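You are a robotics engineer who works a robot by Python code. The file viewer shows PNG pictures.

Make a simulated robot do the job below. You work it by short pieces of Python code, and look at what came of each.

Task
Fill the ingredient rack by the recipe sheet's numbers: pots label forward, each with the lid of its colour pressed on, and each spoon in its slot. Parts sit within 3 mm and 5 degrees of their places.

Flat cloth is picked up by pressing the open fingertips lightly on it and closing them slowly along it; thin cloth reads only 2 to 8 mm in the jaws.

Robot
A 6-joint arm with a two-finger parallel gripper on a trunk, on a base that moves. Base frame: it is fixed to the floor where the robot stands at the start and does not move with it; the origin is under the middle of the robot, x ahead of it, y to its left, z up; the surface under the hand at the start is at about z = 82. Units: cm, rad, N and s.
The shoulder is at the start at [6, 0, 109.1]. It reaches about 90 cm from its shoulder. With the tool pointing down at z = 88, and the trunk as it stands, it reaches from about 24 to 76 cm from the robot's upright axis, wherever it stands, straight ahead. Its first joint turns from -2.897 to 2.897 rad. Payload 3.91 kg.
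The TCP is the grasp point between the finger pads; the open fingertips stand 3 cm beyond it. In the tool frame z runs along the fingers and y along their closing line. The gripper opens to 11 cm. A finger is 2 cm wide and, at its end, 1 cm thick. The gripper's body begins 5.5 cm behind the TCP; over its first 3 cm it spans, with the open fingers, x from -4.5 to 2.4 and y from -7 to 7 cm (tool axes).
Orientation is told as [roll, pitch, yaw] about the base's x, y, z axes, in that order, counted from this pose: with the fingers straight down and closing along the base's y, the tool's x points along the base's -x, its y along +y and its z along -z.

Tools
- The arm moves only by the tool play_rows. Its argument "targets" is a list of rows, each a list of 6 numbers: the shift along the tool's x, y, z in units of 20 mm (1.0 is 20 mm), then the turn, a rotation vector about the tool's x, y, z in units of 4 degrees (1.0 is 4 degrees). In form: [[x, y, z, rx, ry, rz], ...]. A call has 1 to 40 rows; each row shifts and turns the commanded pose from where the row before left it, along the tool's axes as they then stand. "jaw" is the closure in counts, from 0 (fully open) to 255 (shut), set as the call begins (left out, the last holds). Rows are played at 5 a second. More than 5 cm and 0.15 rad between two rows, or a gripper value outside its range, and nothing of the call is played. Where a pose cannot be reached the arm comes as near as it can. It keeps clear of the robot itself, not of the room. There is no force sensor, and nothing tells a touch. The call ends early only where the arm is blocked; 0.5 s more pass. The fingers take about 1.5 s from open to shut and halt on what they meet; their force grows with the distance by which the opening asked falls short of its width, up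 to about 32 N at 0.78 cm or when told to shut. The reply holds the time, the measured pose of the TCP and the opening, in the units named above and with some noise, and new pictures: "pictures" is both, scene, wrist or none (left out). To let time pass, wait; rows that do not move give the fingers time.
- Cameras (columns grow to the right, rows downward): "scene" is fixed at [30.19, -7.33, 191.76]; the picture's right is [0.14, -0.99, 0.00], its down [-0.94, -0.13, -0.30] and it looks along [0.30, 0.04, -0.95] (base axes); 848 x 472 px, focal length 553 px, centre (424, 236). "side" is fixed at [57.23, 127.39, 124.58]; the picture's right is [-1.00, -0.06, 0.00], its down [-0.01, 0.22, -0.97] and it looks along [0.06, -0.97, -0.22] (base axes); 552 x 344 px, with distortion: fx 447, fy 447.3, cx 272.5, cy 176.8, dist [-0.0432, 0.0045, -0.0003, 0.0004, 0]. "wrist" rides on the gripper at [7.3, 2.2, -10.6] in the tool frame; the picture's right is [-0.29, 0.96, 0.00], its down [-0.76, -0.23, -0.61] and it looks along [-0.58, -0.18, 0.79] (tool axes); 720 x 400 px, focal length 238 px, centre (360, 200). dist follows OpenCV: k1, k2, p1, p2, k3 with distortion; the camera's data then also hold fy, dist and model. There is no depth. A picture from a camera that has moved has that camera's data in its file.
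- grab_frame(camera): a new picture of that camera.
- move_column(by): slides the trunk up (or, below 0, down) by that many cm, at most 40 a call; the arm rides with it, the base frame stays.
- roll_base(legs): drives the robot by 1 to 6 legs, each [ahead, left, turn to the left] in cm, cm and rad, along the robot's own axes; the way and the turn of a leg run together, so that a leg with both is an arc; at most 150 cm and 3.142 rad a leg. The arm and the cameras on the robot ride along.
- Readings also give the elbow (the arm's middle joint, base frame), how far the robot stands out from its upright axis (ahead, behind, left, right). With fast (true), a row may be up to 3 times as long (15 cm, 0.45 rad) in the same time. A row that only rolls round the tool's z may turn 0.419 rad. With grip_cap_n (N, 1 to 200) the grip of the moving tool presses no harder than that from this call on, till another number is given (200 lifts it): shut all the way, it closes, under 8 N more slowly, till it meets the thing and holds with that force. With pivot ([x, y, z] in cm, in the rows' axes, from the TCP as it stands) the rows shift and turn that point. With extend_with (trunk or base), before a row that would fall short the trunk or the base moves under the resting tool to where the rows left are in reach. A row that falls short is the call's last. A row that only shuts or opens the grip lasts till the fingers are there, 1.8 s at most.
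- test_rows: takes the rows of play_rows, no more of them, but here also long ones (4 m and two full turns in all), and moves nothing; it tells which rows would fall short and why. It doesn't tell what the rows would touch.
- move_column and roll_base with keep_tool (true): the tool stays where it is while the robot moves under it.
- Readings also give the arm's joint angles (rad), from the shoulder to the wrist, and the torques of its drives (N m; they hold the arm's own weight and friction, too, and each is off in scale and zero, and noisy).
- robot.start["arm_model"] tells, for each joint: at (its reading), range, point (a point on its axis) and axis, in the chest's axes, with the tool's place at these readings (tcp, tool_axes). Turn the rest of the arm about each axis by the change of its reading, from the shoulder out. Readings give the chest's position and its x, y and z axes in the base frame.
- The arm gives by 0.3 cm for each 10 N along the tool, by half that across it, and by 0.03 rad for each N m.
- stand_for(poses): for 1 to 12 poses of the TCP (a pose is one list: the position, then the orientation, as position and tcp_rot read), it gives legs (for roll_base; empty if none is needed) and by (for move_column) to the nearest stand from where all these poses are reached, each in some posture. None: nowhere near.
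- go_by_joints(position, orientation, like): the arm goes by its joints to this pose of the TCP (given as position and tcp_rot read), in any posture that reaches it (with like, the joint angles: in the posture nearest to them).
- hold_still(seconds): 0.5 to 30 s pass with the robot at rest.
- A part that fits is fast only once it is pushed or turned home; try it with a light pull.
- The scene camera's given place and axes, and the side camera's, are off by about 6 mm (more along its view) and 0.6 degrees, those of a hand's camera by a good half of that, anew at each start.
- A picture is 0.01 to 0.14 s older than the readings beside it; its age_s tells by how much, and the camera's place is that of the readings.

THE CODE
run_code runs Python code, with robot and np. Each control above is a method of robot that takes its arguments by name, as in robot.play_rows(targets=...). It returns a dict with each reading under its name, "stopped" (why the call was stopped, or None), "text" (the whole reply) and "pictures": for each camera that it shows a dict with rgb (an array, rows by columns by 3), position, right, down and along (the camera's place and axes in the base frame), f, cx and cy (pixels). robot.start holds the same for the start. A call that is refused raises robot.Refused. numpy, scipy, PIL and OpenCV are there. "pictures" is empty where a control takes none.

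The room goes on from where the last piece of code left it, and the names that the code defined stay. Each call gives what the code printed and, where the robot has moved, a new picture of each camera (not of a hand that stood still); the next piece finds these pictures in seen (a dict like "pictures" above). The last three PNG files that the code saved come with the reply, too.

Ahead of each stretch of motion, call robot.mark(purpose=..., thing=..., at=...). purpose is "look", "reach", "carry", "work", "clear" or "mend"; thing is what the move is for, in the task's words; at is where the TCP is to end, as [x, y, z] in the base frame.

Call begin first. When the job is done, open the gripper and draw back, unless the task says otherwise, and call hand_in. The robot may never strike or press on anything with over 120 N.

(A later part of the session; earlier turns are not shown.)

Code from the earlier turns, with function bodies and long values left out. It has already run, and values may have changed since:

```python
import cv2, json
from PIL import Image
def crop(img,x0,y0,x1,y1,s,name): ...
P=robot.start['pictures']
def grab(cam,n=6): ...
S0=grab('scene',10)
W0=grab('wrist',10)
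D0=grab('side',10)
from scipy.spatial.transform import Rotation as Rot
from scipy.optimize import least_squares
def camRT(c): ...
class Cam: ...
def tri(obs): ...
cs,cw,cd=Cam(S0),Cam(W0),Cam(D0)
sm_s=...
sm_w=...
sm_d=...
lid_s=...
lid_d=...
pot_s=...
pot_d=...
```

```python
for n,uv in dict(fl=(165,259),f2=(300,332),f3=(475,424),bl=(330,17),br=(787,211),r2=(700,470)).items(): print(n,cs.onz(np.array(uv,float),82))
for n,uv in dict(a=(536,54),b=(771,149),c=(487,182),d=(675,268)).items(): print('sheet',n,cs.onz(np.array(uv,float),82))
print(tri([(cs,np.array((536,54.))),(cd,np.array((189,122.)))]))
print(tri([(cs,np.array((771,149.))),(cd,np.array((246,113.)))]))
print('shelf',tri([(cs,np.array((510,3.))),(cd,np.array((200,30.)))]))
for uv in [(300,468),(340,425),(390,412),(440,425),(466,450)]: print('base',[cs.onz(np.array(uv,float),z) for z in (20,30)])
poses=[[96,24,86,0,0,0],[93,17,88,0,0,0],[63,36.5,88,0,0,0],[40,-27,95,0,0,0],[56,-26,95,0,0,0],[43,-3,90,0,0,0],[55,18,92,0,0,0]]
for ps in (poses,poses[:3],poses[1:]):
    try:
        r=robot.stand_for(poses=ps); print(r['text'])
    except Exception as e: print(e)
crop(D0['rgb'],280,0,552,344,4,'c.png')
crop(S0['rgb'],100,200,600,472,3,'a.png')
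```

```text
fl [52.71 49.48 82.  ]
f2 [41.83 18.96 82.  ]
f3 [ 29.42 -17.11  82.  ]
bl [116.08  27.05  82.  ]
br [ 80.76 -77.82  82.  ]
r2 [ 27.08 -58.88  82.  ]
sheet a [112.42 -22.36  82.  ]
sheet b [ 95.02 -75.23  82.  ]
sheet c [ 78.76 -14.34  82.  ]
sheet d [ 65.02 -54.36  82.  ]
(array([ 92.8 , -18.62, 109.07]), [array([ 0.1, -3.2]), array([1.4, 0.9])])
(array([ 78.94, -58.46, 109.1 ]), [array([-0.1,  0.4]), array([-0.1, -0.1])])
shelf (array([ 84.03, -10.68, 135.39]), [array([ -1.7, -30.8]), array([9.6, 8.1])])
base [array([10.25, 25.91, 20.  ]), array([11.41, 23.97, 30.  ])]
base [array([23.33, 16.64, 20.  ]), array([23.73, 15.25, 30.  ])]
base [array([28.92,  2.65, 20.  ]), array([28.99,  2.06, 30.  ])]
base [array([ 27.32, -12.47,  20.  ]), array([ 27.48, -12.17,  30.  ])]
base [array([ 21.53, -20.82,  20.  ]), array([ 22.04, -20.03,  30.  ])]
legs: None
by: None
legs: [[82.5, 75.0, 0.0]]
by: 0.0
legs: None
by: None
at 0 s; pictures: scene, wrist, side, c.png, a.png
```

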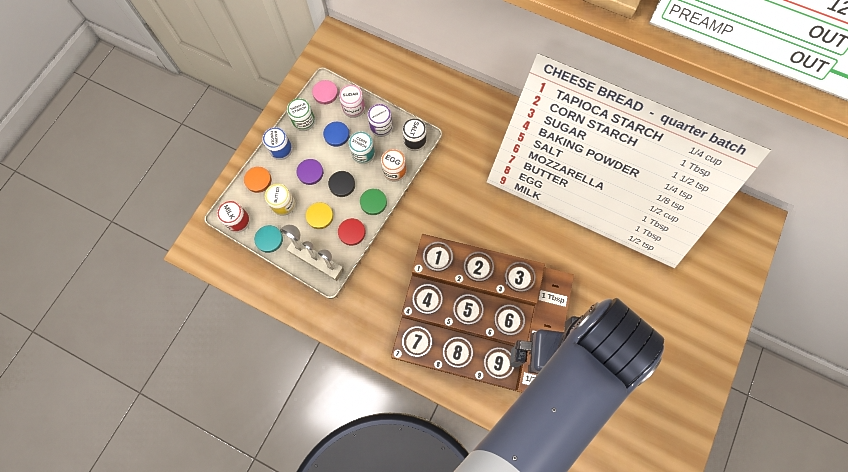

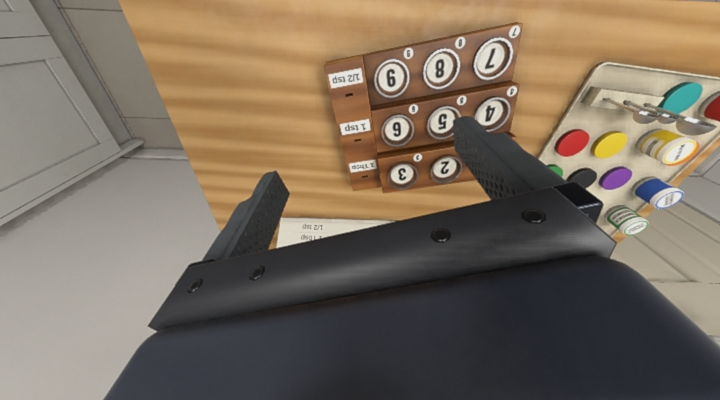

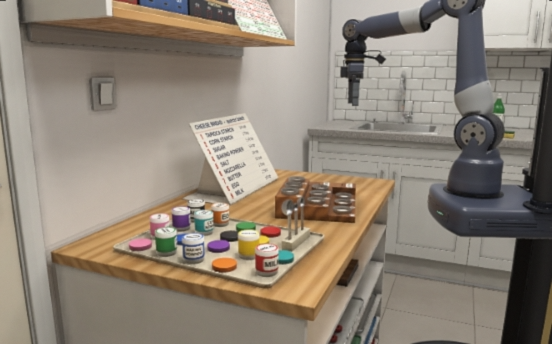

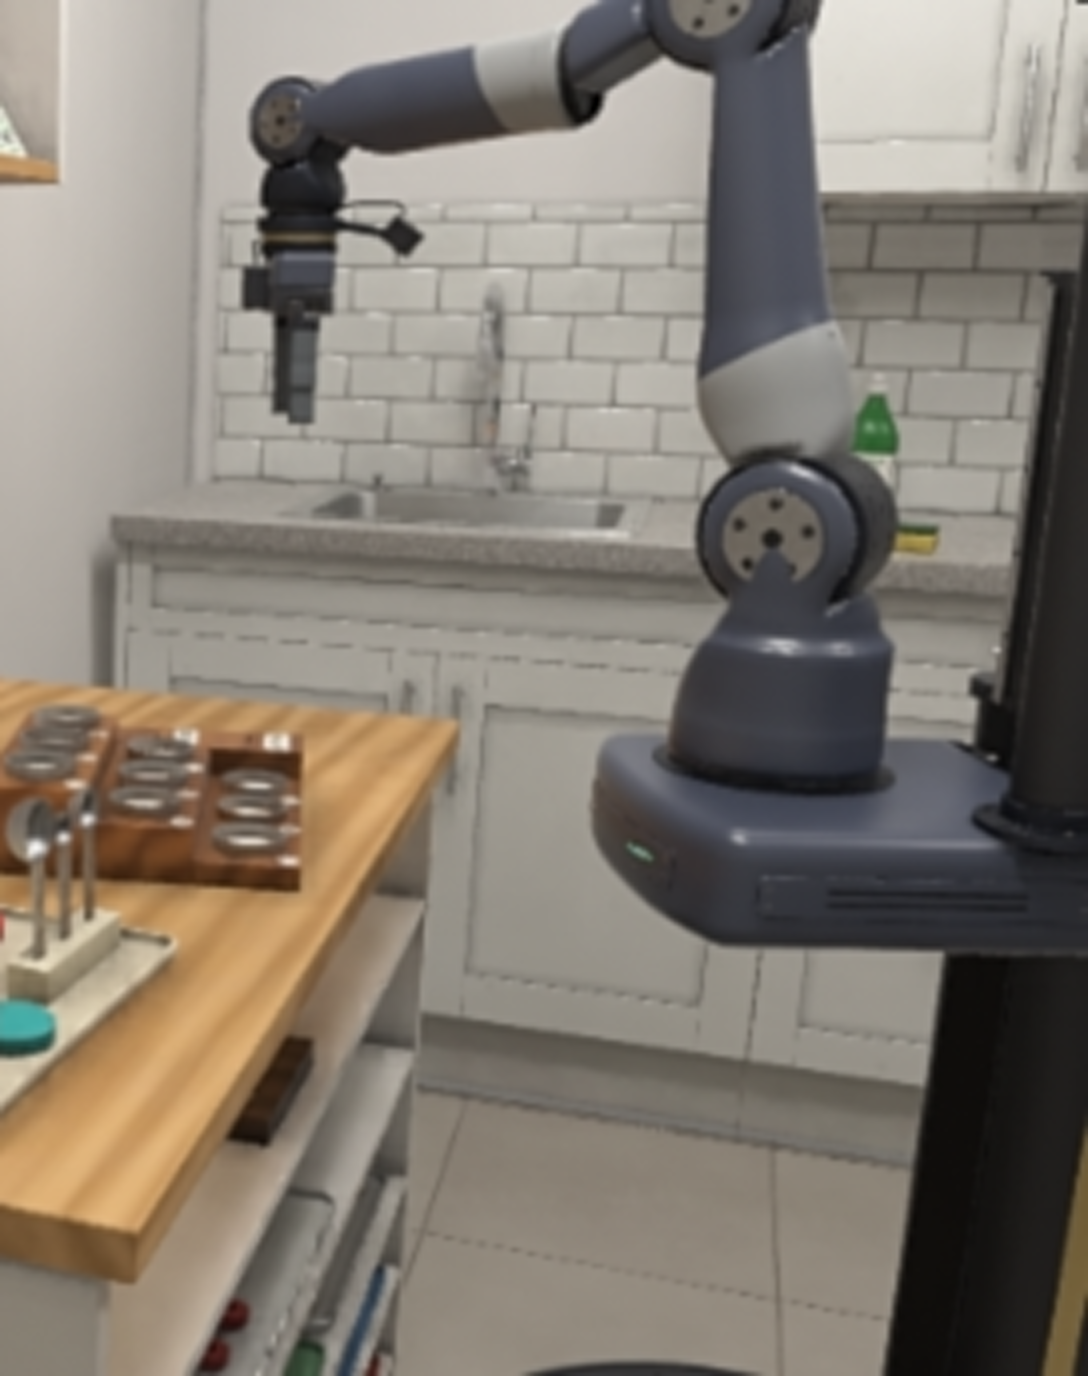

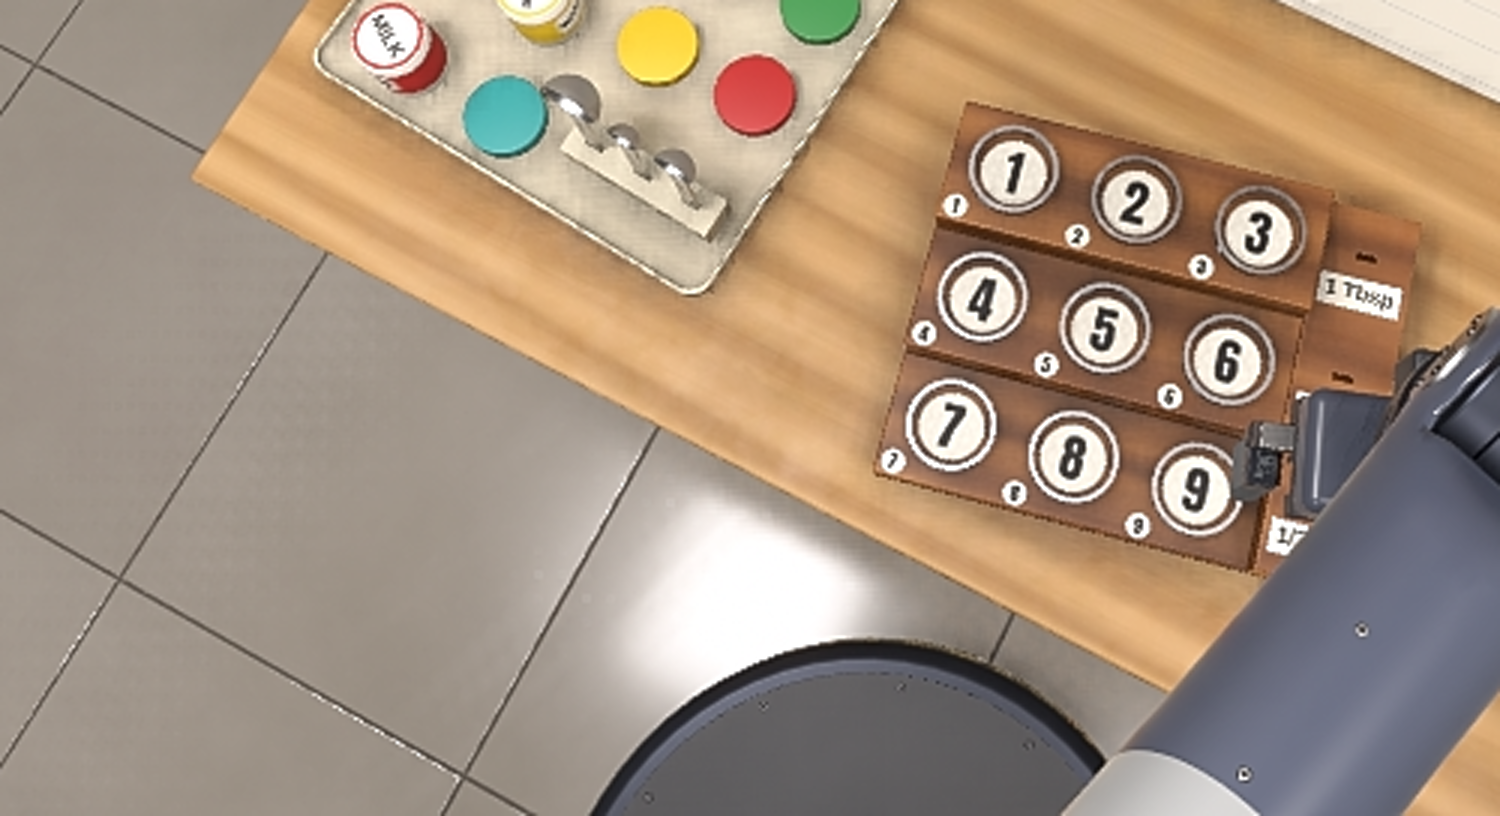

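```python
lid_w={k:np.array([300,0])+np.array(v)/4 for k,v in dict(red=(1093,574),yellow=(1243,582),purple=(1267,716)).items()}
pot_w={k:np.array([300,0])+np.array(v)/4 for k,v in dict(blue=(1477,797),green=(1346,910),yellow=(1520,607)).items()}
slot_s={'T':(555.5,286.0),'t':(547.7,325.7)}
slot_w={'T':(364.75,176.75),'t':(357.75,140.25),'h':(349.25,95)}
pts={}
for k in range(1,10): pts['sm%d'%k]={'s':sm_s[k],'d':sm_d[k],**({'w':sm_w[k]} if k in sm_w else {})}
for k in lid_s: 
    o={'s':lid_s[k]}
    if k in lid_d:o['d']=lid_d[k]
    if k in lid_w:o['w']=lid_w[k]
    if len(o)>1: pts['lid'+k]=o
for k in pot_s: pts['pot'+k]={'s':pot_s[k],'d':pot_d[k],**({'w':pot_w[k]} if k in pot_w else {})}
for k in slot_s: pts['slot'+k]={'s':np.array(slot_s[k]),'w':np.array(slot_w[k])}
names=list(pts); C0={'s':cs,'d':cd,'w':cw}
X0=np.array([tri([(C0[c],uv) for c,uv in pts[n].items()])[0] for n in names])
def res(x):
    C={'s':Cam(S0,x[0:6]),'d':Cam(D0,x[6:12]),'w':Cam(W0,x[12:18])}
    X=x[18:].reshape(-1,3); r=[]
    for i,n in enumerate(names):
        for c,uv in pts[n].items(): r+=list((C[c].proj(X[i])-uv)/0.4)
    r+=list(x[0:3]/[.4,.4,.7])+list(x[3:6]/.007)+list(x[6:9]/[.4,.4,.7])+list(x[9:12]/.007)+list(x[12:15]/.25)+list(x[15:18]/.004)
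    for pre in ('lid','pot'):
        z=np.array([X[i,2] for i,n in enumerate(names) if n.startswith(pre)]); r+=list((z-z.mean())/.03)
    return np.array(r)
sol=least_squares(res,np.r_[np.zeros(18),X0.ravel()])
print(sol.cost, sol.x[:18].reshape(3,6)*[1,1,1,57.3,57.3,57.3])
X=sol.x[18:].reshape(-1,3); EST=dict(zip(names,X))
for n in names: print(n,EST[n])
cs1,cd1,cw1=Cam(S0,sol.x[:6]),Cam(D0,sol.x[6:12]),Cam(W0,sol.x[12:18])
A=cs1.onz(np.array((165,259.)),82);B=cs1.onz(np.array((475,424.)),82)
t=(A-B)[:2]/np.linalg.norm((A-B)[:2]); n=np.array([t[1],-t[0]]); print(A,B,n,n@A[:2],t@A[:2])
print(tri([(cs1,np.array((165,259.))),(cd1,np.array((313.5,308.5)))]))
for uv in [(306.5,335),(384,230),(381,320)]:
    d=cd1.ray(np.array(uv,float))
    for b in (62,-46):
        s=(b-t@cd1.p[:2])/(t@d[:2]); p=cd1.p+s*d; print(uv,b,n@p[:2],p[2])
# shelf front edge: scene line vs side
for z in (130,133,136,139):
    p=[cs1.onz(np.array(uv,float),z) for uv in [(505,3),(848,118)]]; q=[cd1.onz(np.array(uv,float),z) for uv in [(294,45),(112,15)]]
    print(z,[round(n@a[:2],1) for a in p],[(round(n@a[:2],1),round(t@a[:2],1)) for a in q])
```

```text
9.205035031960957 [[-0.05 -0.01  0.05 -0.14  0.4  -0.31]
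 [ 0.35 -0.05 -0.29  0.05 -0.08  0.35]
 [-0.    0.1   0.1   0.1   0.08 -0.26]]
sm1 [56.2  -1.88 89.16]
sm2 [55.2  -9.81 89.22]
sm3 [ 54.22 -17.74  89.24]
sm4 [48.22 -0.91 86.73]
sm5 [47.27 -8.83 86.68]
sm6 [ 46.3  -16.75  86.78]
sm7 [40.27  0.06 84.17]
sm8 [39.31 -7.86 84.2 ]
sm9 [ 38.36 -15.82  84.29]
lidpink [95.57 24.87 83.55]
lidpurple [75.88 24.4  83.54]
lidblack [73.92 17.17 83.54]
lidgreen [70.79  9.82 83.54]
lidorange [72.68 35.23 83.54]
lidyellow [66.34 20.53 83.55]
lidred [63.64 13.21 83.55]
lidteal [59.92 29.93 83.55]
potpink [92.64 17.84 88.24]
potblue [80.41 31.93 88.24]
potpurple [88.75 11.01 88.24]
potblack [86.2   3.19 88.25]
potgreen [87.89 28.31 88.25]
potorange [78.56  6.5  88.25]
potyellow [67.89 28.66 88.25]
potred [63.06 37.29 88.24]
potteal [81.79 13.76 88.25]
slotT [ 56.75 -28.46  86.91]
slott [ 48.96 -27.52  86.57]
[53.15 50.66 82.  ] [ 29.56 -16.11  82.  ] [ 0.94 -0.33] 33.237714059876176 65.46796857905589
(array([53.23, 50.84, 81.66]), [array([ 0., -0.]), array([0., 0.])])
(306.5, 335) 62 35.65762553444486 73.25769773851547
(306.5, 335) -46 69.96939233586346 1.3908676756612692
(384, 230) 62 21.72926840454947 97.77684055204193
(384, 230) -46 36.578681162152094 60.17106754260645
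(381, 320) 62 21.12100594910778 80.02390187866558
(381, 320) -46 35.12048219596731 17.611615469469385
130 [np.float64(82.8), np.float64(86.1)] [(np.float64(40.4), np.float64(59.2)), (np.float64(41.4), np.float64(105.4))]
133 [np.float64(80.3), np.float64(83.4)] [(np.float64(57.0), np.float64(13.9)), (np.float64(58.5), np.float64(86.2))]
136 [np.float64(77.8), np.float64(80.8)] [(np.float64(73.6), np.float64(-31.3)), (np.float64(75.6), np.float64(67.1))]
139 [np.float64(75.2), np.float64(78.1)] [(np.float64(90.1), np.float64(-76.6)), (np.float64(92.7), np.float64(47.9))]
at 0 s; pictures: none, as the robot has not moved
```

```python
robot.mark(purpose="reach",thing="pots on the tray",at=[51.3,3.4,117.7])
r=robot.roll_base(legs=[[12.5,27.5,0.0]])
print(r['text'])
print({k:v for k,v in r['pictures']['scene'].items() if k!='rgb'})
```

```text
time: 2.3
position: [51.69, 3.42, 117.58]
tcp_rot: [0.0, 0.0, 0.002]
gripper_width: 11.02
joint angles: [0.632, 0.291, 0.0, 1.388, 0.0, 1.464, -0.632]
joint torques: [-1.08, -13.16, 0.82, -7.84, 0.17, 0.13, -0.16]
elbow: [25.13, 23.15, 144.59]
trunk travel left (down, up): [-53.1, 5.9]
robot x, y, heading: [12.85, 27.55, 0.001]
stands out: [44.2, 29.6, 29.6, 31.0]
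chest position: [12.9, 27.36, 109.01]
chest axes: [[1.0, 0.0031, -0.0004], [-0.0031, 1.0, 0.0], [0.0004, 0.0, 1.0]]
{'position': array([ 30.19,  -7.33, 191.76]), 'right': array([ 0.14, -0.99,  0.  ]), 'down': array([-0.94, -0.13, -0.3 ]), 'along': array([ 0.3 ,  0.04, -0.95]), 'f': 553.2, 'cx': 424.0, 'cy': 236.0, 'age_s': 0.073}
at 2 s; pictures: scene, wrist, side
```

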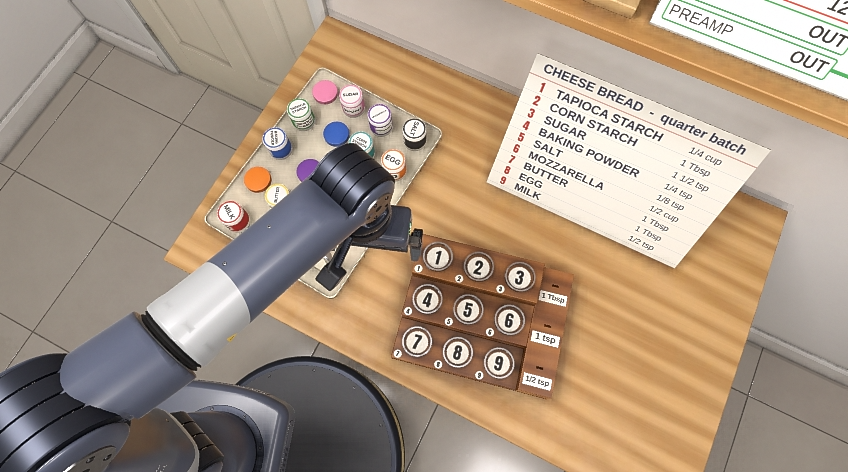

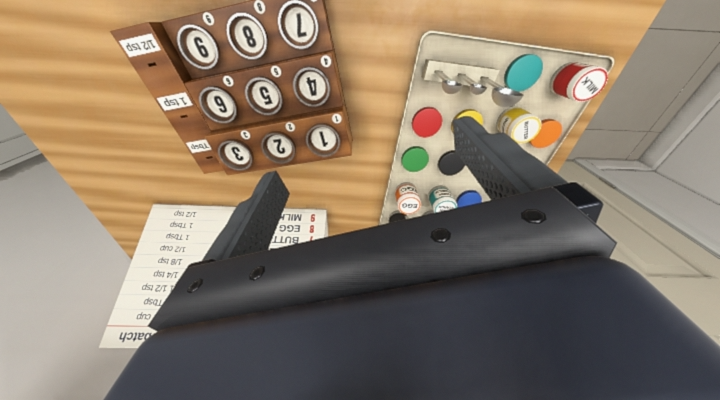

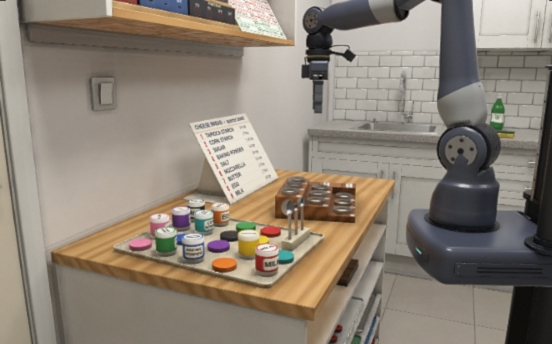

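```python
np.set_printoptions(precision=3,suppress=True,linewidth=170)
fr=[robot.grab_frame(camera='wrist') for _ in range(10)]
print(fr[0].keys())
for f in fr[:10]:
    p=f['pictures']['wrist']; print(p['position'],np.array2string(p['right'],precision=4),np.array2string(p['along'],precision=4))
W1=grab('wrist',12); S1=grab('scene',10); D1=grab('side',8)
crop(W1['rgb'],100,0,370,190,6,'a.png')
crop(W1['rgb'],370,20,630,230,6,'b.png')
crop(S1['rgb'],380,220,600,410,6,'c.png')
```

```text
dict_keys(['stopped', 'text', 'taken', 'pictures'])
[ 44.55   5.73 128.27] [0.287 0.958 0.001] [ 0.5818 -0.1735 -0.7946]
[ 44.55   5.73 128.27] [0.287 0.958 0.001] [ 0.5818 -0.1735 -0.7946]
[ 44.55   5.73 128.27] [0.287 0.958 0.001] [ 0.5818 -0.1735 -0.7946]
[ 44.55   5.73 128.27] [0.287 0.958 0.001] [ 0.5818 -0.1735 -0.7946]
[ 44.55   5.73 128.27] [0.287 0.958 0.001] [ 0.5818 -0.1735 -0.7946]
[ 44.55   5.73 128.27] [0.287 0.958 0.001] [ 0.5818 -0.1735 -0.7946]
[ 44.55   5.73 128.27] [0.287 0.958 0.001] [ 0.5818 -0.1735 -0.7946]
[ 44.55   5.73 128.27] [0.287 0.958 0.001] [ 0.5818 -0.1735 -0.7946]
[ 44.55   5.73 128.27] [0.287 0.958 0.001] [ 0.5818 -0.1735 -0.7946]
[ 44.55   5.73 128.27] [0.287 0.958 0.001] [ 0.5818 -0.1735 -0.7946]
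at 2 s; pictures: a.png, b.png, c.png
```

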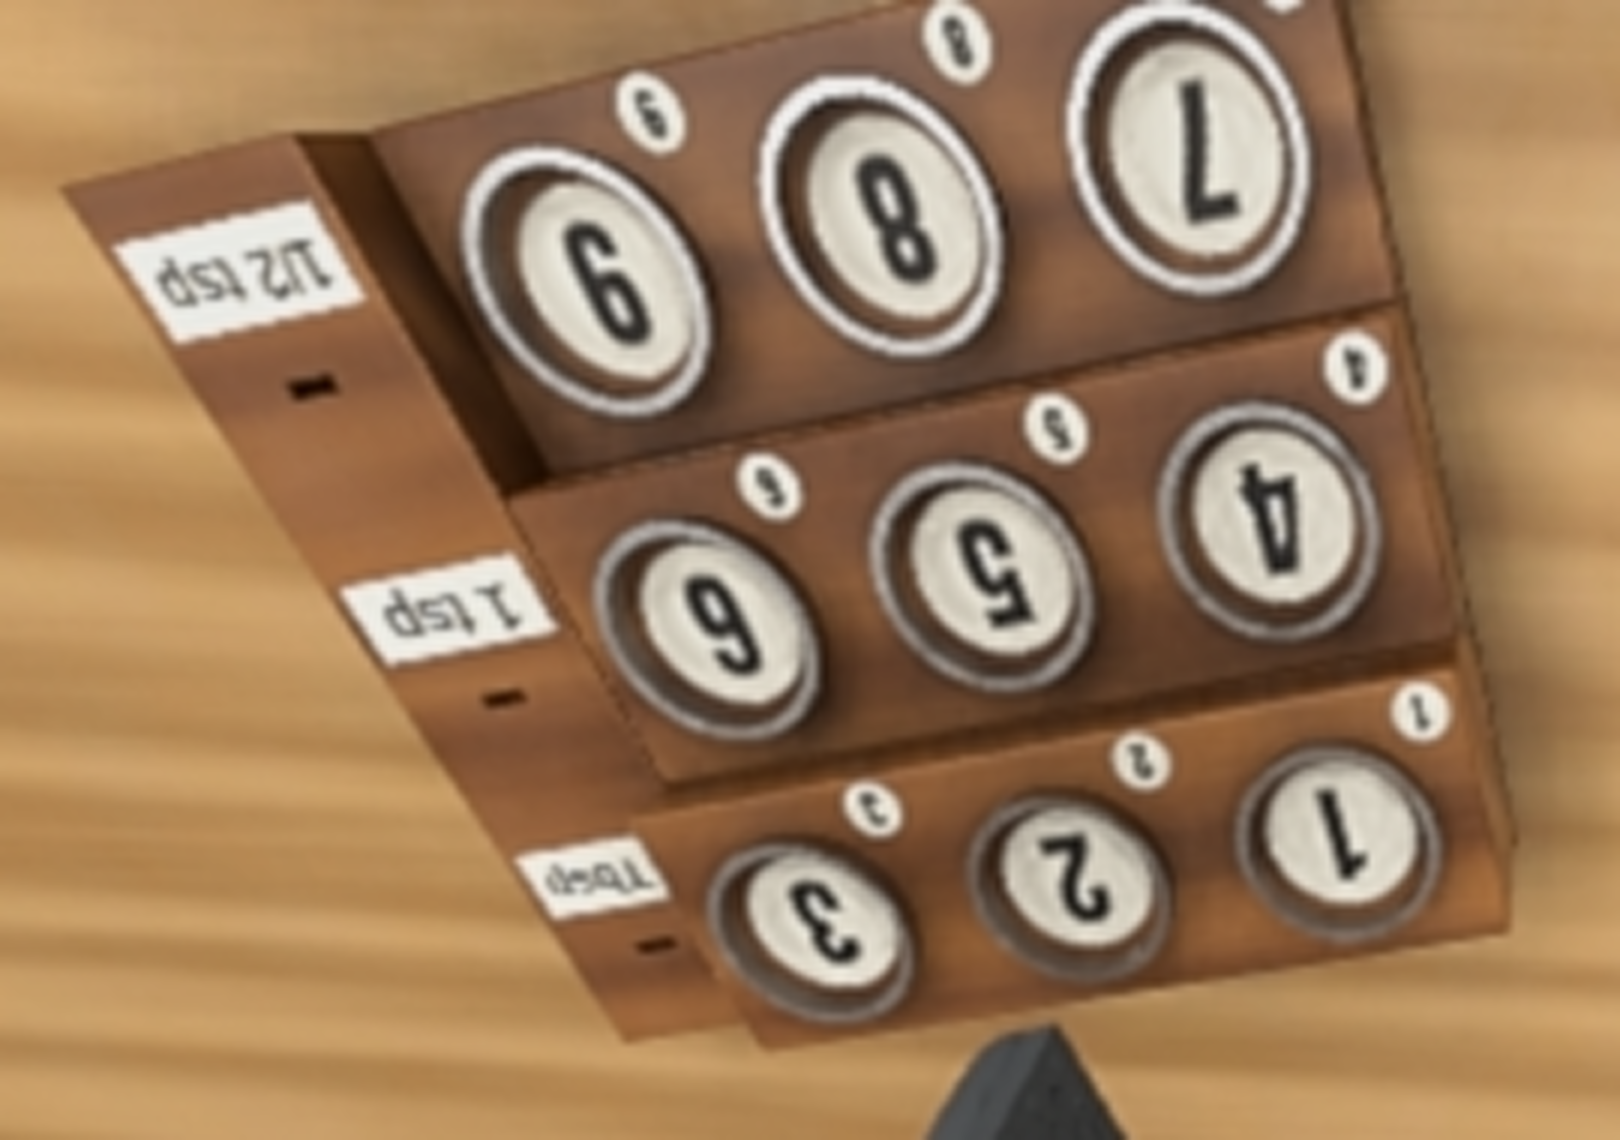

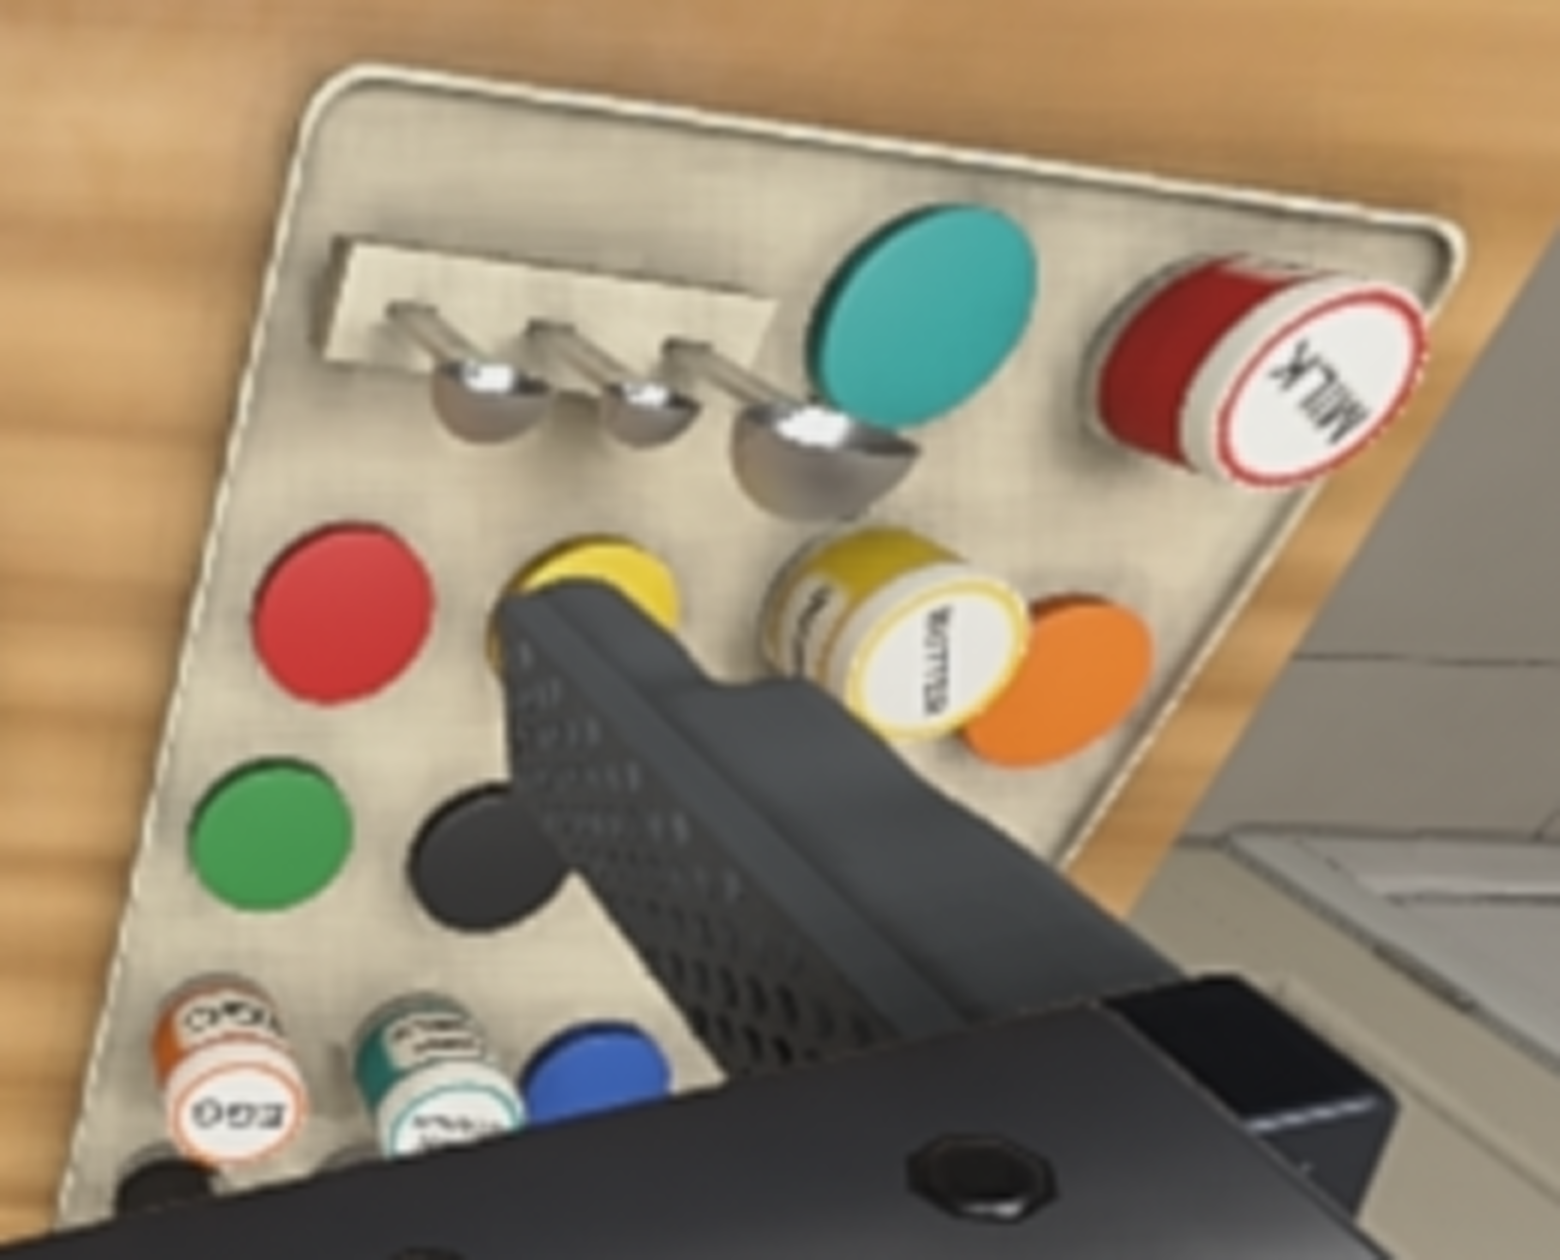

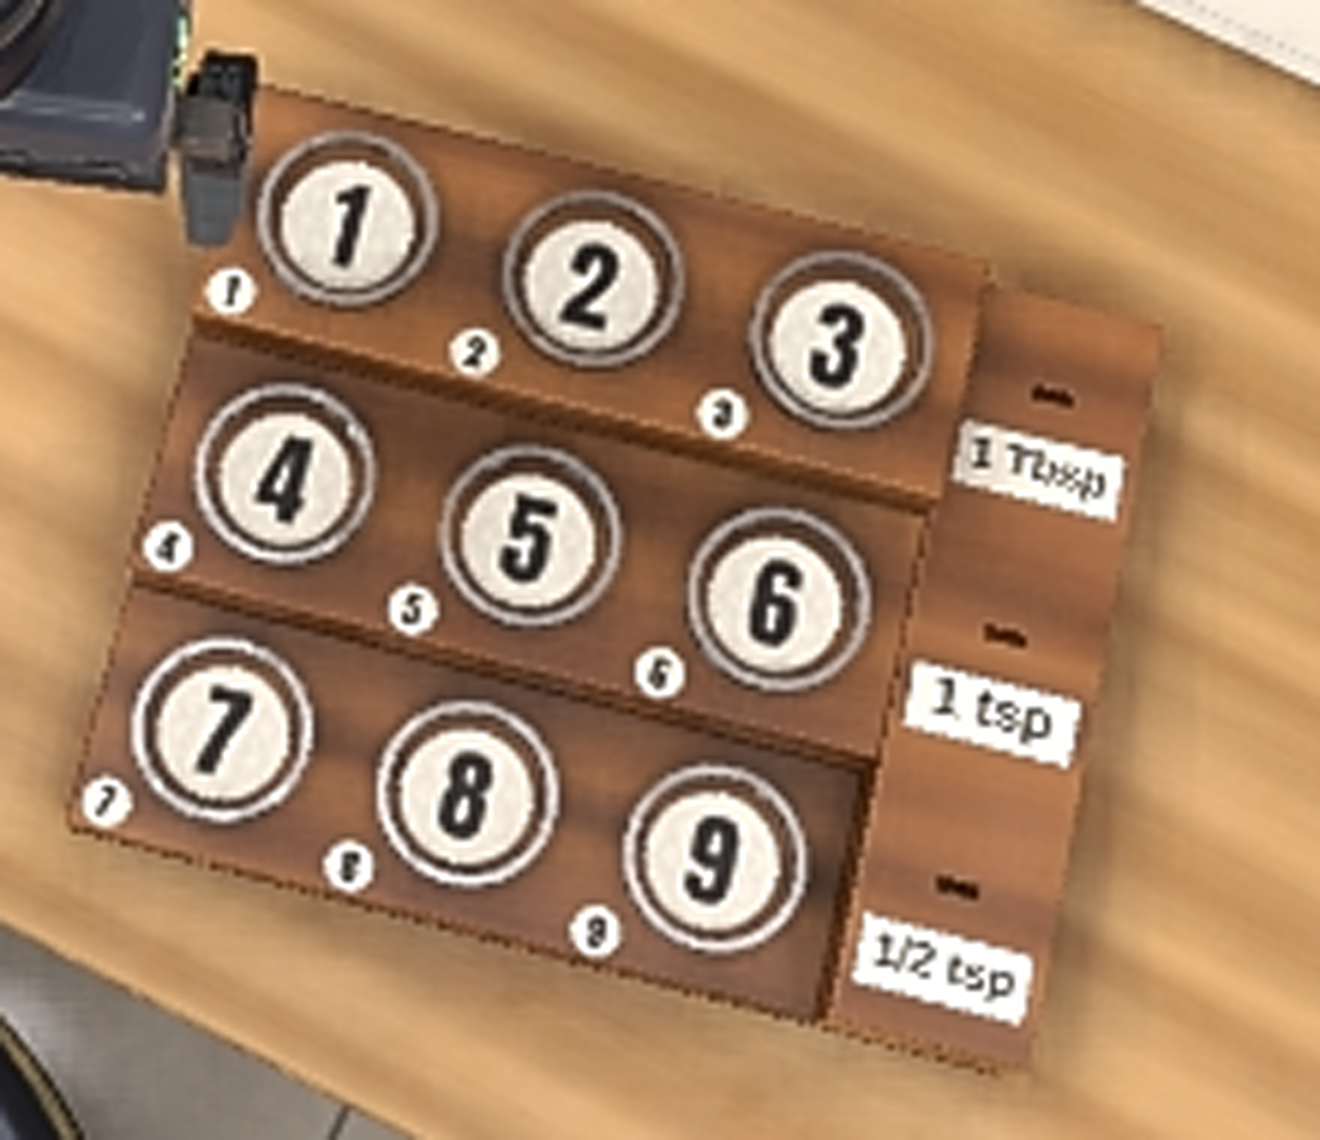

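```python
from scipy.ndimage import map_coordinates, gaussian_filter1d
def sample(cam,X,order=1):
    uv=cam.proj(X); img=cam.rgb.astype(np.float32)
    return np.stack([map_coordinates(img[...,k],[uv[...,1]-.5,uv[...,0]-.5],order=order,mode='constant') for k in range(3)],-1)
def ortho(cam,X,half,n=240,yaw=0.,order=3):
    g=(np.arange(n)+.5)/n*2*half-half
    u=np.array([np.cos(yaw),np.sin(yaw),0]); l=np.array([-np.sin(yaw),np.cos(yaw),0])
    Pp=np.asarray(X)[None,None]-g[:,None,None]*u-g[None,:,None]*l
    return np.clip(sample(cam,Pp,order),0,255).astype(np.uint8)
def circfit(cam,X,r,w=0.35,mode='white',fixr=False,nang=72,iters=3,mask=None,minc=25):
    X=np.array(X,float).copy(); ang=np.arange(nang)*2*np.pi/nang; D=np.stack([np.cos(ang),np.sin(ang),0*ang],-1)
    rr=r
    for it in range(iters):
        s=np.linspace(-w,w,41); Pp=X+D[:,None]*(rr+s)[None,:,None]
        I=sample(cam,Pp); uv=cam.proj(X+D*rr); H,W=cam.rgb.shape[:2]
        ok=(uv[:,0]>2)&(uv[:,0]<W-2)&(uv[:,1]>2)&(uv[:,1]<H-2)
        if mask is not None: ok&=mask(uv)
        if mode=='white': v=I.min(-1)
        elif mode=='dark': v=-I.min(-1)
        else:
            ref=np.median(sample(cam,X+D*rr*.7),0); v=-np.linalg.norm(I-ref,axis=-1)
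        g=-gaussian_filter1d(v,2.5,axis=1,order=1,mode='nearest')
        k=g[:,2:-2].argmax(1)+2; i=np.arange(nang)
        gm=g[i,k]
        wt=np.clip(g-gm[:,None]*.5,0,None)*(np.abs(np.arange(41)[None]-k[:,None])<9)
        e=(wt*s).sum(1)/(wt.sum(1)+1e-9)
        con=v[i,np.clip(k-8,0,40)]-v[i,np.clip(k+8,0,40)]
        ok&=(con>minc)&(k>2)&(k<38)
        if ok.sum()<nang*.25: return None
        E=(X+D*(rr+e)[:,None])[ok,:2]
        f=lambda p:np.linalg.norm(E-p[:2],axis=1)-(r if fixr else p[2])
        so=least_squares(f,[X[0],X[1],rr],loss='cauchy',f_scale=0.03)
        X[:2]=so.x[:2]; rr=r if fixr else so.x[2]
        rs=f(so.x)
    inl=np.abs(rs)<0.08
    return dict(X=X,r=rr,n=inl.sum()/nang,rms=np.sqrt(np.mean(rs[inl]**2)) if inl.any() else 9,uv=cam.proj(X))
def sheet(ims,cols,name):
    h,w=ims[0].shape[:2]; rows=(len(ims)+cols-1)//cols; o=np.zeros((rows*h,cols*w,3),np.uint8)
    for i,m in enumerate(ims): o[i//cols*h:(i//cols+1)*h,i%cols*w:(i%cols+1)*w]=m
    Image.fromarray(o).save(name)
ES,ED,EW=sol.x[:6],sol.x[6:12],sol.x[12:18]
order=['green','teal','pink','blue','black','purple','yellow','orange','red']
cs1=Cam(S0,ES)
sheet([ortho(cs1,EST['pot'+k],3,360) for k in order],3,'a.png')
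for k in order:
    print(k,circfit(cs1,EST['pot'+k],2.0,.3))
EST['lidblue']=cs1.onz(lid_s['blue'],83.54)
for k in order:
    print(k,circfit(cs1,EST['lid'+k],2.7,.4,'col'))
for k in range(1,10):
    print(k,circfit(Cam(S1,ES),EST['sm%d'%k],.75,.3),circfit(Cam(W1,EW),EST['sm%d'%k],.75,.45))
```

```text
green {'X': array([87.898, 28.256, 88.249]), 'r': np.float64(2.031611239724393), 'n': np.float64(0.9861111111111112), 'rms': np.float64(0.03238180045170903), 'uv': array([298.472, 108.162])}
teal {'X': array([81.729, 13.823, 88.248]), 'r': np.float64(2.0291353838220227), 'n': np.float64(1.0), 'rms': np.float64(0.03490679529365184), 'uv': array([360.493, 141.902])}
pink {'X': array([92.617, 17.84 , 88.243]), 'r': np.float64(2.0364789191516195), 'n': np.float64(0.9583333333333334), 'rms': np.float64(0.03339061609341844), 'uv': array([350.537,  94.414])}
blue {'X': array([80.398, 31.865, 88.238]), 'r': np.float64(2.029885553038273), 'n': np.float64(0.9722222222222222), 'rms': np.float64(0.03138215185514226), 'uv': array([274.326, 137.621])}
black {'X': array([86.257,  3.136, 88.251]), 'r': np.float64(2.024506274830977), 'n': np.float64(1.0), 'rms': np.float64(0.02927490598950834), 'uv': array([414.361, 128.511])}
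purple {'X': array([88.747, 10.962, 88.242]), 'r': np.float64(2.0292704854174137), 'n': np.float64(0.9444444444444444), 'rms': np.float64(0.03424604776474519), 'uv': array([379.37 , 113.881])}
yellow {'X': array([67.853, 28.594, 88.245]), 'r': np.float64(2.0012291941954325), 'n': np.float64(1.0), 'rms': np.float64(0.027144648499961444), 'uv': array([276.826, 194.817])}
orange {'X': array([78.541,  6.484, 88.251]), 'r': np.float64(2.0340462127367505), 'n': np.float64(1.0), 'rms': np.float64(0.02807589289343362), 'uv': array([393.061, 159.858])}
red {'X': array([62.964, 37.251, 88.244]), 'r': np.float64(2.0356113349484453), 'n': np.float64(1.0), 'rms': np.float64(0.03377683146751617), 'uv': array([229.244, 212.145])}
green {'X': array([70.82 ,  9.826, 83.542]), 'r': np.float64(2.8229849201183876), 'n': np.float64(0.6805555555555556), 'rms': np.float64(0.03049338959035765), 'uv': array([373.193, 200.995])}
teal {'X': array([59.926, 29.996, 83.548]), 'r': np.float64(2.8307879492030974), 'n': np.float64(0.9027777777777778), 'rms': np.float64(0.03467831204548667), 'uv': array([267.916, 238.122])}
pink {'X': array([95.503, 24.834, 83.546]), 'r': np.float64(2.7362332506603617), 'n': np.float64(0.6944444444444444), 'rms': np.float64(0.038806277004077794), 'uv': array([324.917,  91.301])}
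blue {'X': array([85.524, 20.465, 83.54 ]), 'r': np.float64(2.8266158522318543), 'n': np.float64(0.7916666666666666), 'rms': np.float64(0.03119153719811606), 'uv': array([336.012, 132.979])}
black {'X': array([73.889, 17.13 , 83.544]), 'r': np.float64(2.8898719256400027), 'n': np.float64(0.5972222222222222), 'rms': np.float64(0.030743352827667474), 'uv': array([341.549, 183.452])}
purple {'X': array([75.877, 24.449, 83.542]), 'r': np.float64(2.845802197548289), 'n': np.float64(0.8611111111111112), 'rms': np.float64(0.03257756581428745), 'uv': array([309.535, 170.869])}
yellow {'X': array([66.258, 20.514, 83.546]), 'r': np.float64(2.7973716150946504), 'n': np.float64(0.8888888888888888), 'rms': np.float64(0.029233766331833638), 'uv': array([319.046, 215.041])}
orange {'X': array([72.631, 35.226, 83.539]), 'r': np.float64(2.815888781340598), 'n': np.float64(0.9305555555555556), 'rms': np.float64(0.03430955076914295), 'uv': array([256.94 , 178.731])}
red {'X': array([63.652, 13.221, 83.548]), 'r': np.float64(2.816803419563994), 'n': np.float64(0.7361111111111112), 'rms': np.float64(0.03484990387371816), 'uv': array([351.364, 231.142])}
1 {'X': array([56.162, -1.878, 89.16 ]), 'r': np.float64(0.7507645541402229), 'n': np.float64(0.9444444444444444), 'rms': np.float64(0.02537619077006199), 'uv': array([418.48 , 268.547])} {'X': array([56.218, -1.689, 89.16 ]), 'r': np.float64(0.7885655496947584), 'n': np.float64(1.0), 'rms': np.float64(0.021306115147770976), 'uv': array([336.8  , 118.683])}
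2 {'X': array([55.174, -9.81 , 89.218]), 'r': np.float64(0.7693770455827316), 'n': np.float64(1.0), 'rms': np.float64(0.031135966522085994), 'uv': array([459.164, 278.774])} {'X': array([55.23 , -9.59 , 89.218]), 'r': np.float64(0.7899626381814632), 'n': np.float64(0.9583333333333334), 'rms': np.float64(0.021650042176405846), 'uv': array([290.24 , 126.972])}
3 {'X': array([ 54.22 , -17.744,  89.238]), 'r': np.float64(0.777549585908497), 'n': np.float64(1.0), 'rms': np.float64(0.030225651394039307), 'uv': array([500.429, 289.016])} {'X': array([ 54.244, -17.496,  89.238]), 'r': np.float64(0.7942922101926055), 'n': np.float64(1.0), 'rms': np.float64(0.01983801315781666), 'uv': array([245.501, 134.886])}
4 {'X': array([48.215, -0.916, 86.735]), 'r': np.float64(0.7782147159300934), 'n': np.float64(1.0), 'rms': np.float64(0.021754489059795223), 'uv': array([408.068, 311.083])} {'X': array([48.285, -0.688, 86.735]), 'r': np.float64(0.7892145045519191), 'n': np.float64(1.0), 'rms': np.float64(0.012268340216760081), 'uv': array([325.994,  61.28 ])}
5 {'X': array([47.245, -8.88 , 86.683]), 'r': np.float64(0.7702336658683149), 'n': np.float64(0.9861111111111112), 'rms': np.float64(0.02938925731567382), 'uv': array([448.856, 321.636])} {'X': array([47.311, -8.627, 86.683]), 'r': np.float64(0.7959203303281248), 'n': np.float64(1.0), 'rms': np.float64(0.012175206172368206), 'uv': array([276.062,  71.447])}
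6 {'X': array([ 46.287, -16.801,  86.779]), 'r': np.float64(0.7722391937457959), 'n': np.float64(1.0), 'rms': np.float64(0.02068905485034559), 'uv': array([489.999, 332.111])} {'X': array([ 46.325, -16.505,  86.779]), 'r': np.float64(0.7876042315010855), 'n': np.float64(1.0), 'rms': np.float64(0.011713496734135896), 'uv': array([228.28 ,  81.149])}
7 {'X': array([40.265,  0.028, 84.167]), 'r': np.float64(0.7719560172642567), 'n': np.float64(0.9861111111111112), 'rms': np.float64(0.02889445959441304), 'uv': array([397.779, 353.768])} None
8 {'X': array([39.31 , -7.881, 84.203]), 'r': np.float64(0.7641705165753035), 'n': np.float64(1.0), 'rms': np.float64(0.030858132800581233), 'uv': array([438.204, 364.405])} {'X': array([39.404, -7.639, 84.203]), 'r': np.float64(0.7754697541438443), 'n': np.float64(0.7222222222222222), 'rms': np.float64(0.009776796932980373), 'uv': array([259.652,   6.962])}
9 {'X': array([ 38.353, -15.8  ,  84.286]), 'r': np.float64(0.7686884614696733), 'n': np.float64(1.0), 'rms': np.float64(0.02786237042195682), 'uv': array([479.248, 375.188])} {'X': array([ 38.434, -15.521,  84.286]), 'r': np.float64(0.7773741409362412), 'n': np.float64(1.0), 'rms': np.float64(0.009078896050586552), 'uv': array([208.47 ,  18.928])}
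at 2 s; pictures: a.png
```

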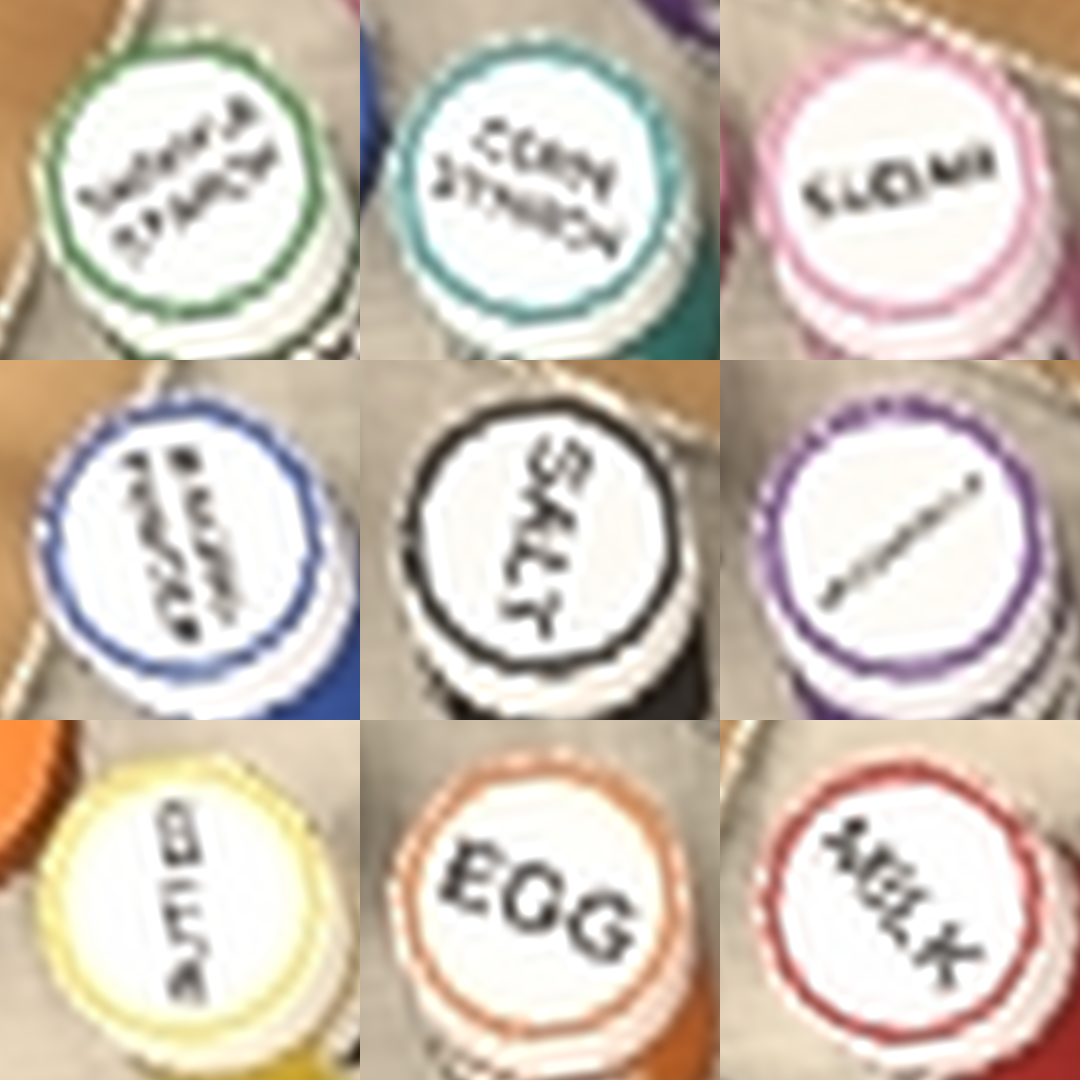

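```python
R0=np.diag([-1.,1,-1])
def rpy2R(rpy): return Rot.from_euler('xyz',rpy).as_matrix()@R0
def R2rpy(R): return Rot.from_matrix(R@R0).as_euler('xyz')
# nominal hand-eye from both readings
for rd,W in ((robot.start,robot.start['pictures']['wrist']),(r,W1)):
    Rt=rpy2R(rd['tcp_rot']); Rc,pc=camRT(W)
    print(Rt.T@(pc-np.array(rd['position'])), (Rc@Rt).round(4).tolist())
HE_R=camRT(W1)[0]@rpy2R(r['tcp_rot']); HE_p=np.array([7.3,2.2,-10.6])
ct=Cam(dict(W1,position=HE_p,right=HE_R[0],down=HE_R[1],along=HE_R[2]))
def overlay(cam,polys,box,s,name,col=(255,0,0)):
    x0,y0,x1,y1=box; im=cv2.resize(cam.rgb[y0:y1,x0:x1],None,fx=s,fy=s,interpolation=cv2.INTER_CUBIC)
    for Pl in polys:
        uv=(cam.proj(np.array(Pl,float))-[x0,y0])*s-.5
        cv2.polylines(im,[(uv*16).astype(np.int32)],False,col,1,cv2.LINE_AA,4)
    if name: Image.fromarray(im).save(name)
    return im
pl=[]
for sg in (1,-1):
    for z in range(-5,4): pl.append([[-1,5.5*sg,z],[1,5.5*sg,z],[1,8.5*sg,z]])
    for y in (5.5,6.5,7.5,8.5): pl.append([[1,y*sg,-5],[1,y*sg,3]])
    pl.append([[-1,5.5*sg,-5],[-1,5.5*sg,3]])
ct.rgb=np.clip(W0['rgb'].astype(float)*1.8,0,255).astype(np.uint8)
overlay(ct,pl,(430,100,630,240),7,'a.png'); overlay(ct,pl,(170,155,310,285),7,'b.png')
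# side view sizes
cd1=Cam(D0,ED)
def circ(X,r,n=48): 
    a=np.linspace(0,2*np.pi,n); return np.array(X)+r*np.stack([np.cos(a),np.sin(a),0*a],-1)
pl=[circ([*EST['potred'][:2],z],2.5) for z in (88.25,82.3)]+[circ([*EST['lidorange'][:2],z],2.8) for z in (83.54,82.3)]+[circ([*EST['potblue'][:2],z],2.5) for z in (88.25,82.3)]
overlay(cd1,pl,(170,220,300,285),11,'c.png')
```

```text
[  7.221   2.281 -10.651] [[-0.2903, 0.9569, 0.0015], [-0.7593, -0.2293, -0.609], [-0.5824, -0.1779, 0.7932]]
[  7.135   2.324 -10.69 ] [[-0.2889, 0.9573, -0.001], [-0.7605, -0.2302, -0.6071], [-0.5815, -0.1746, 0.7946]]
at 2 s; pictures: a.png, b.png, c.png
```

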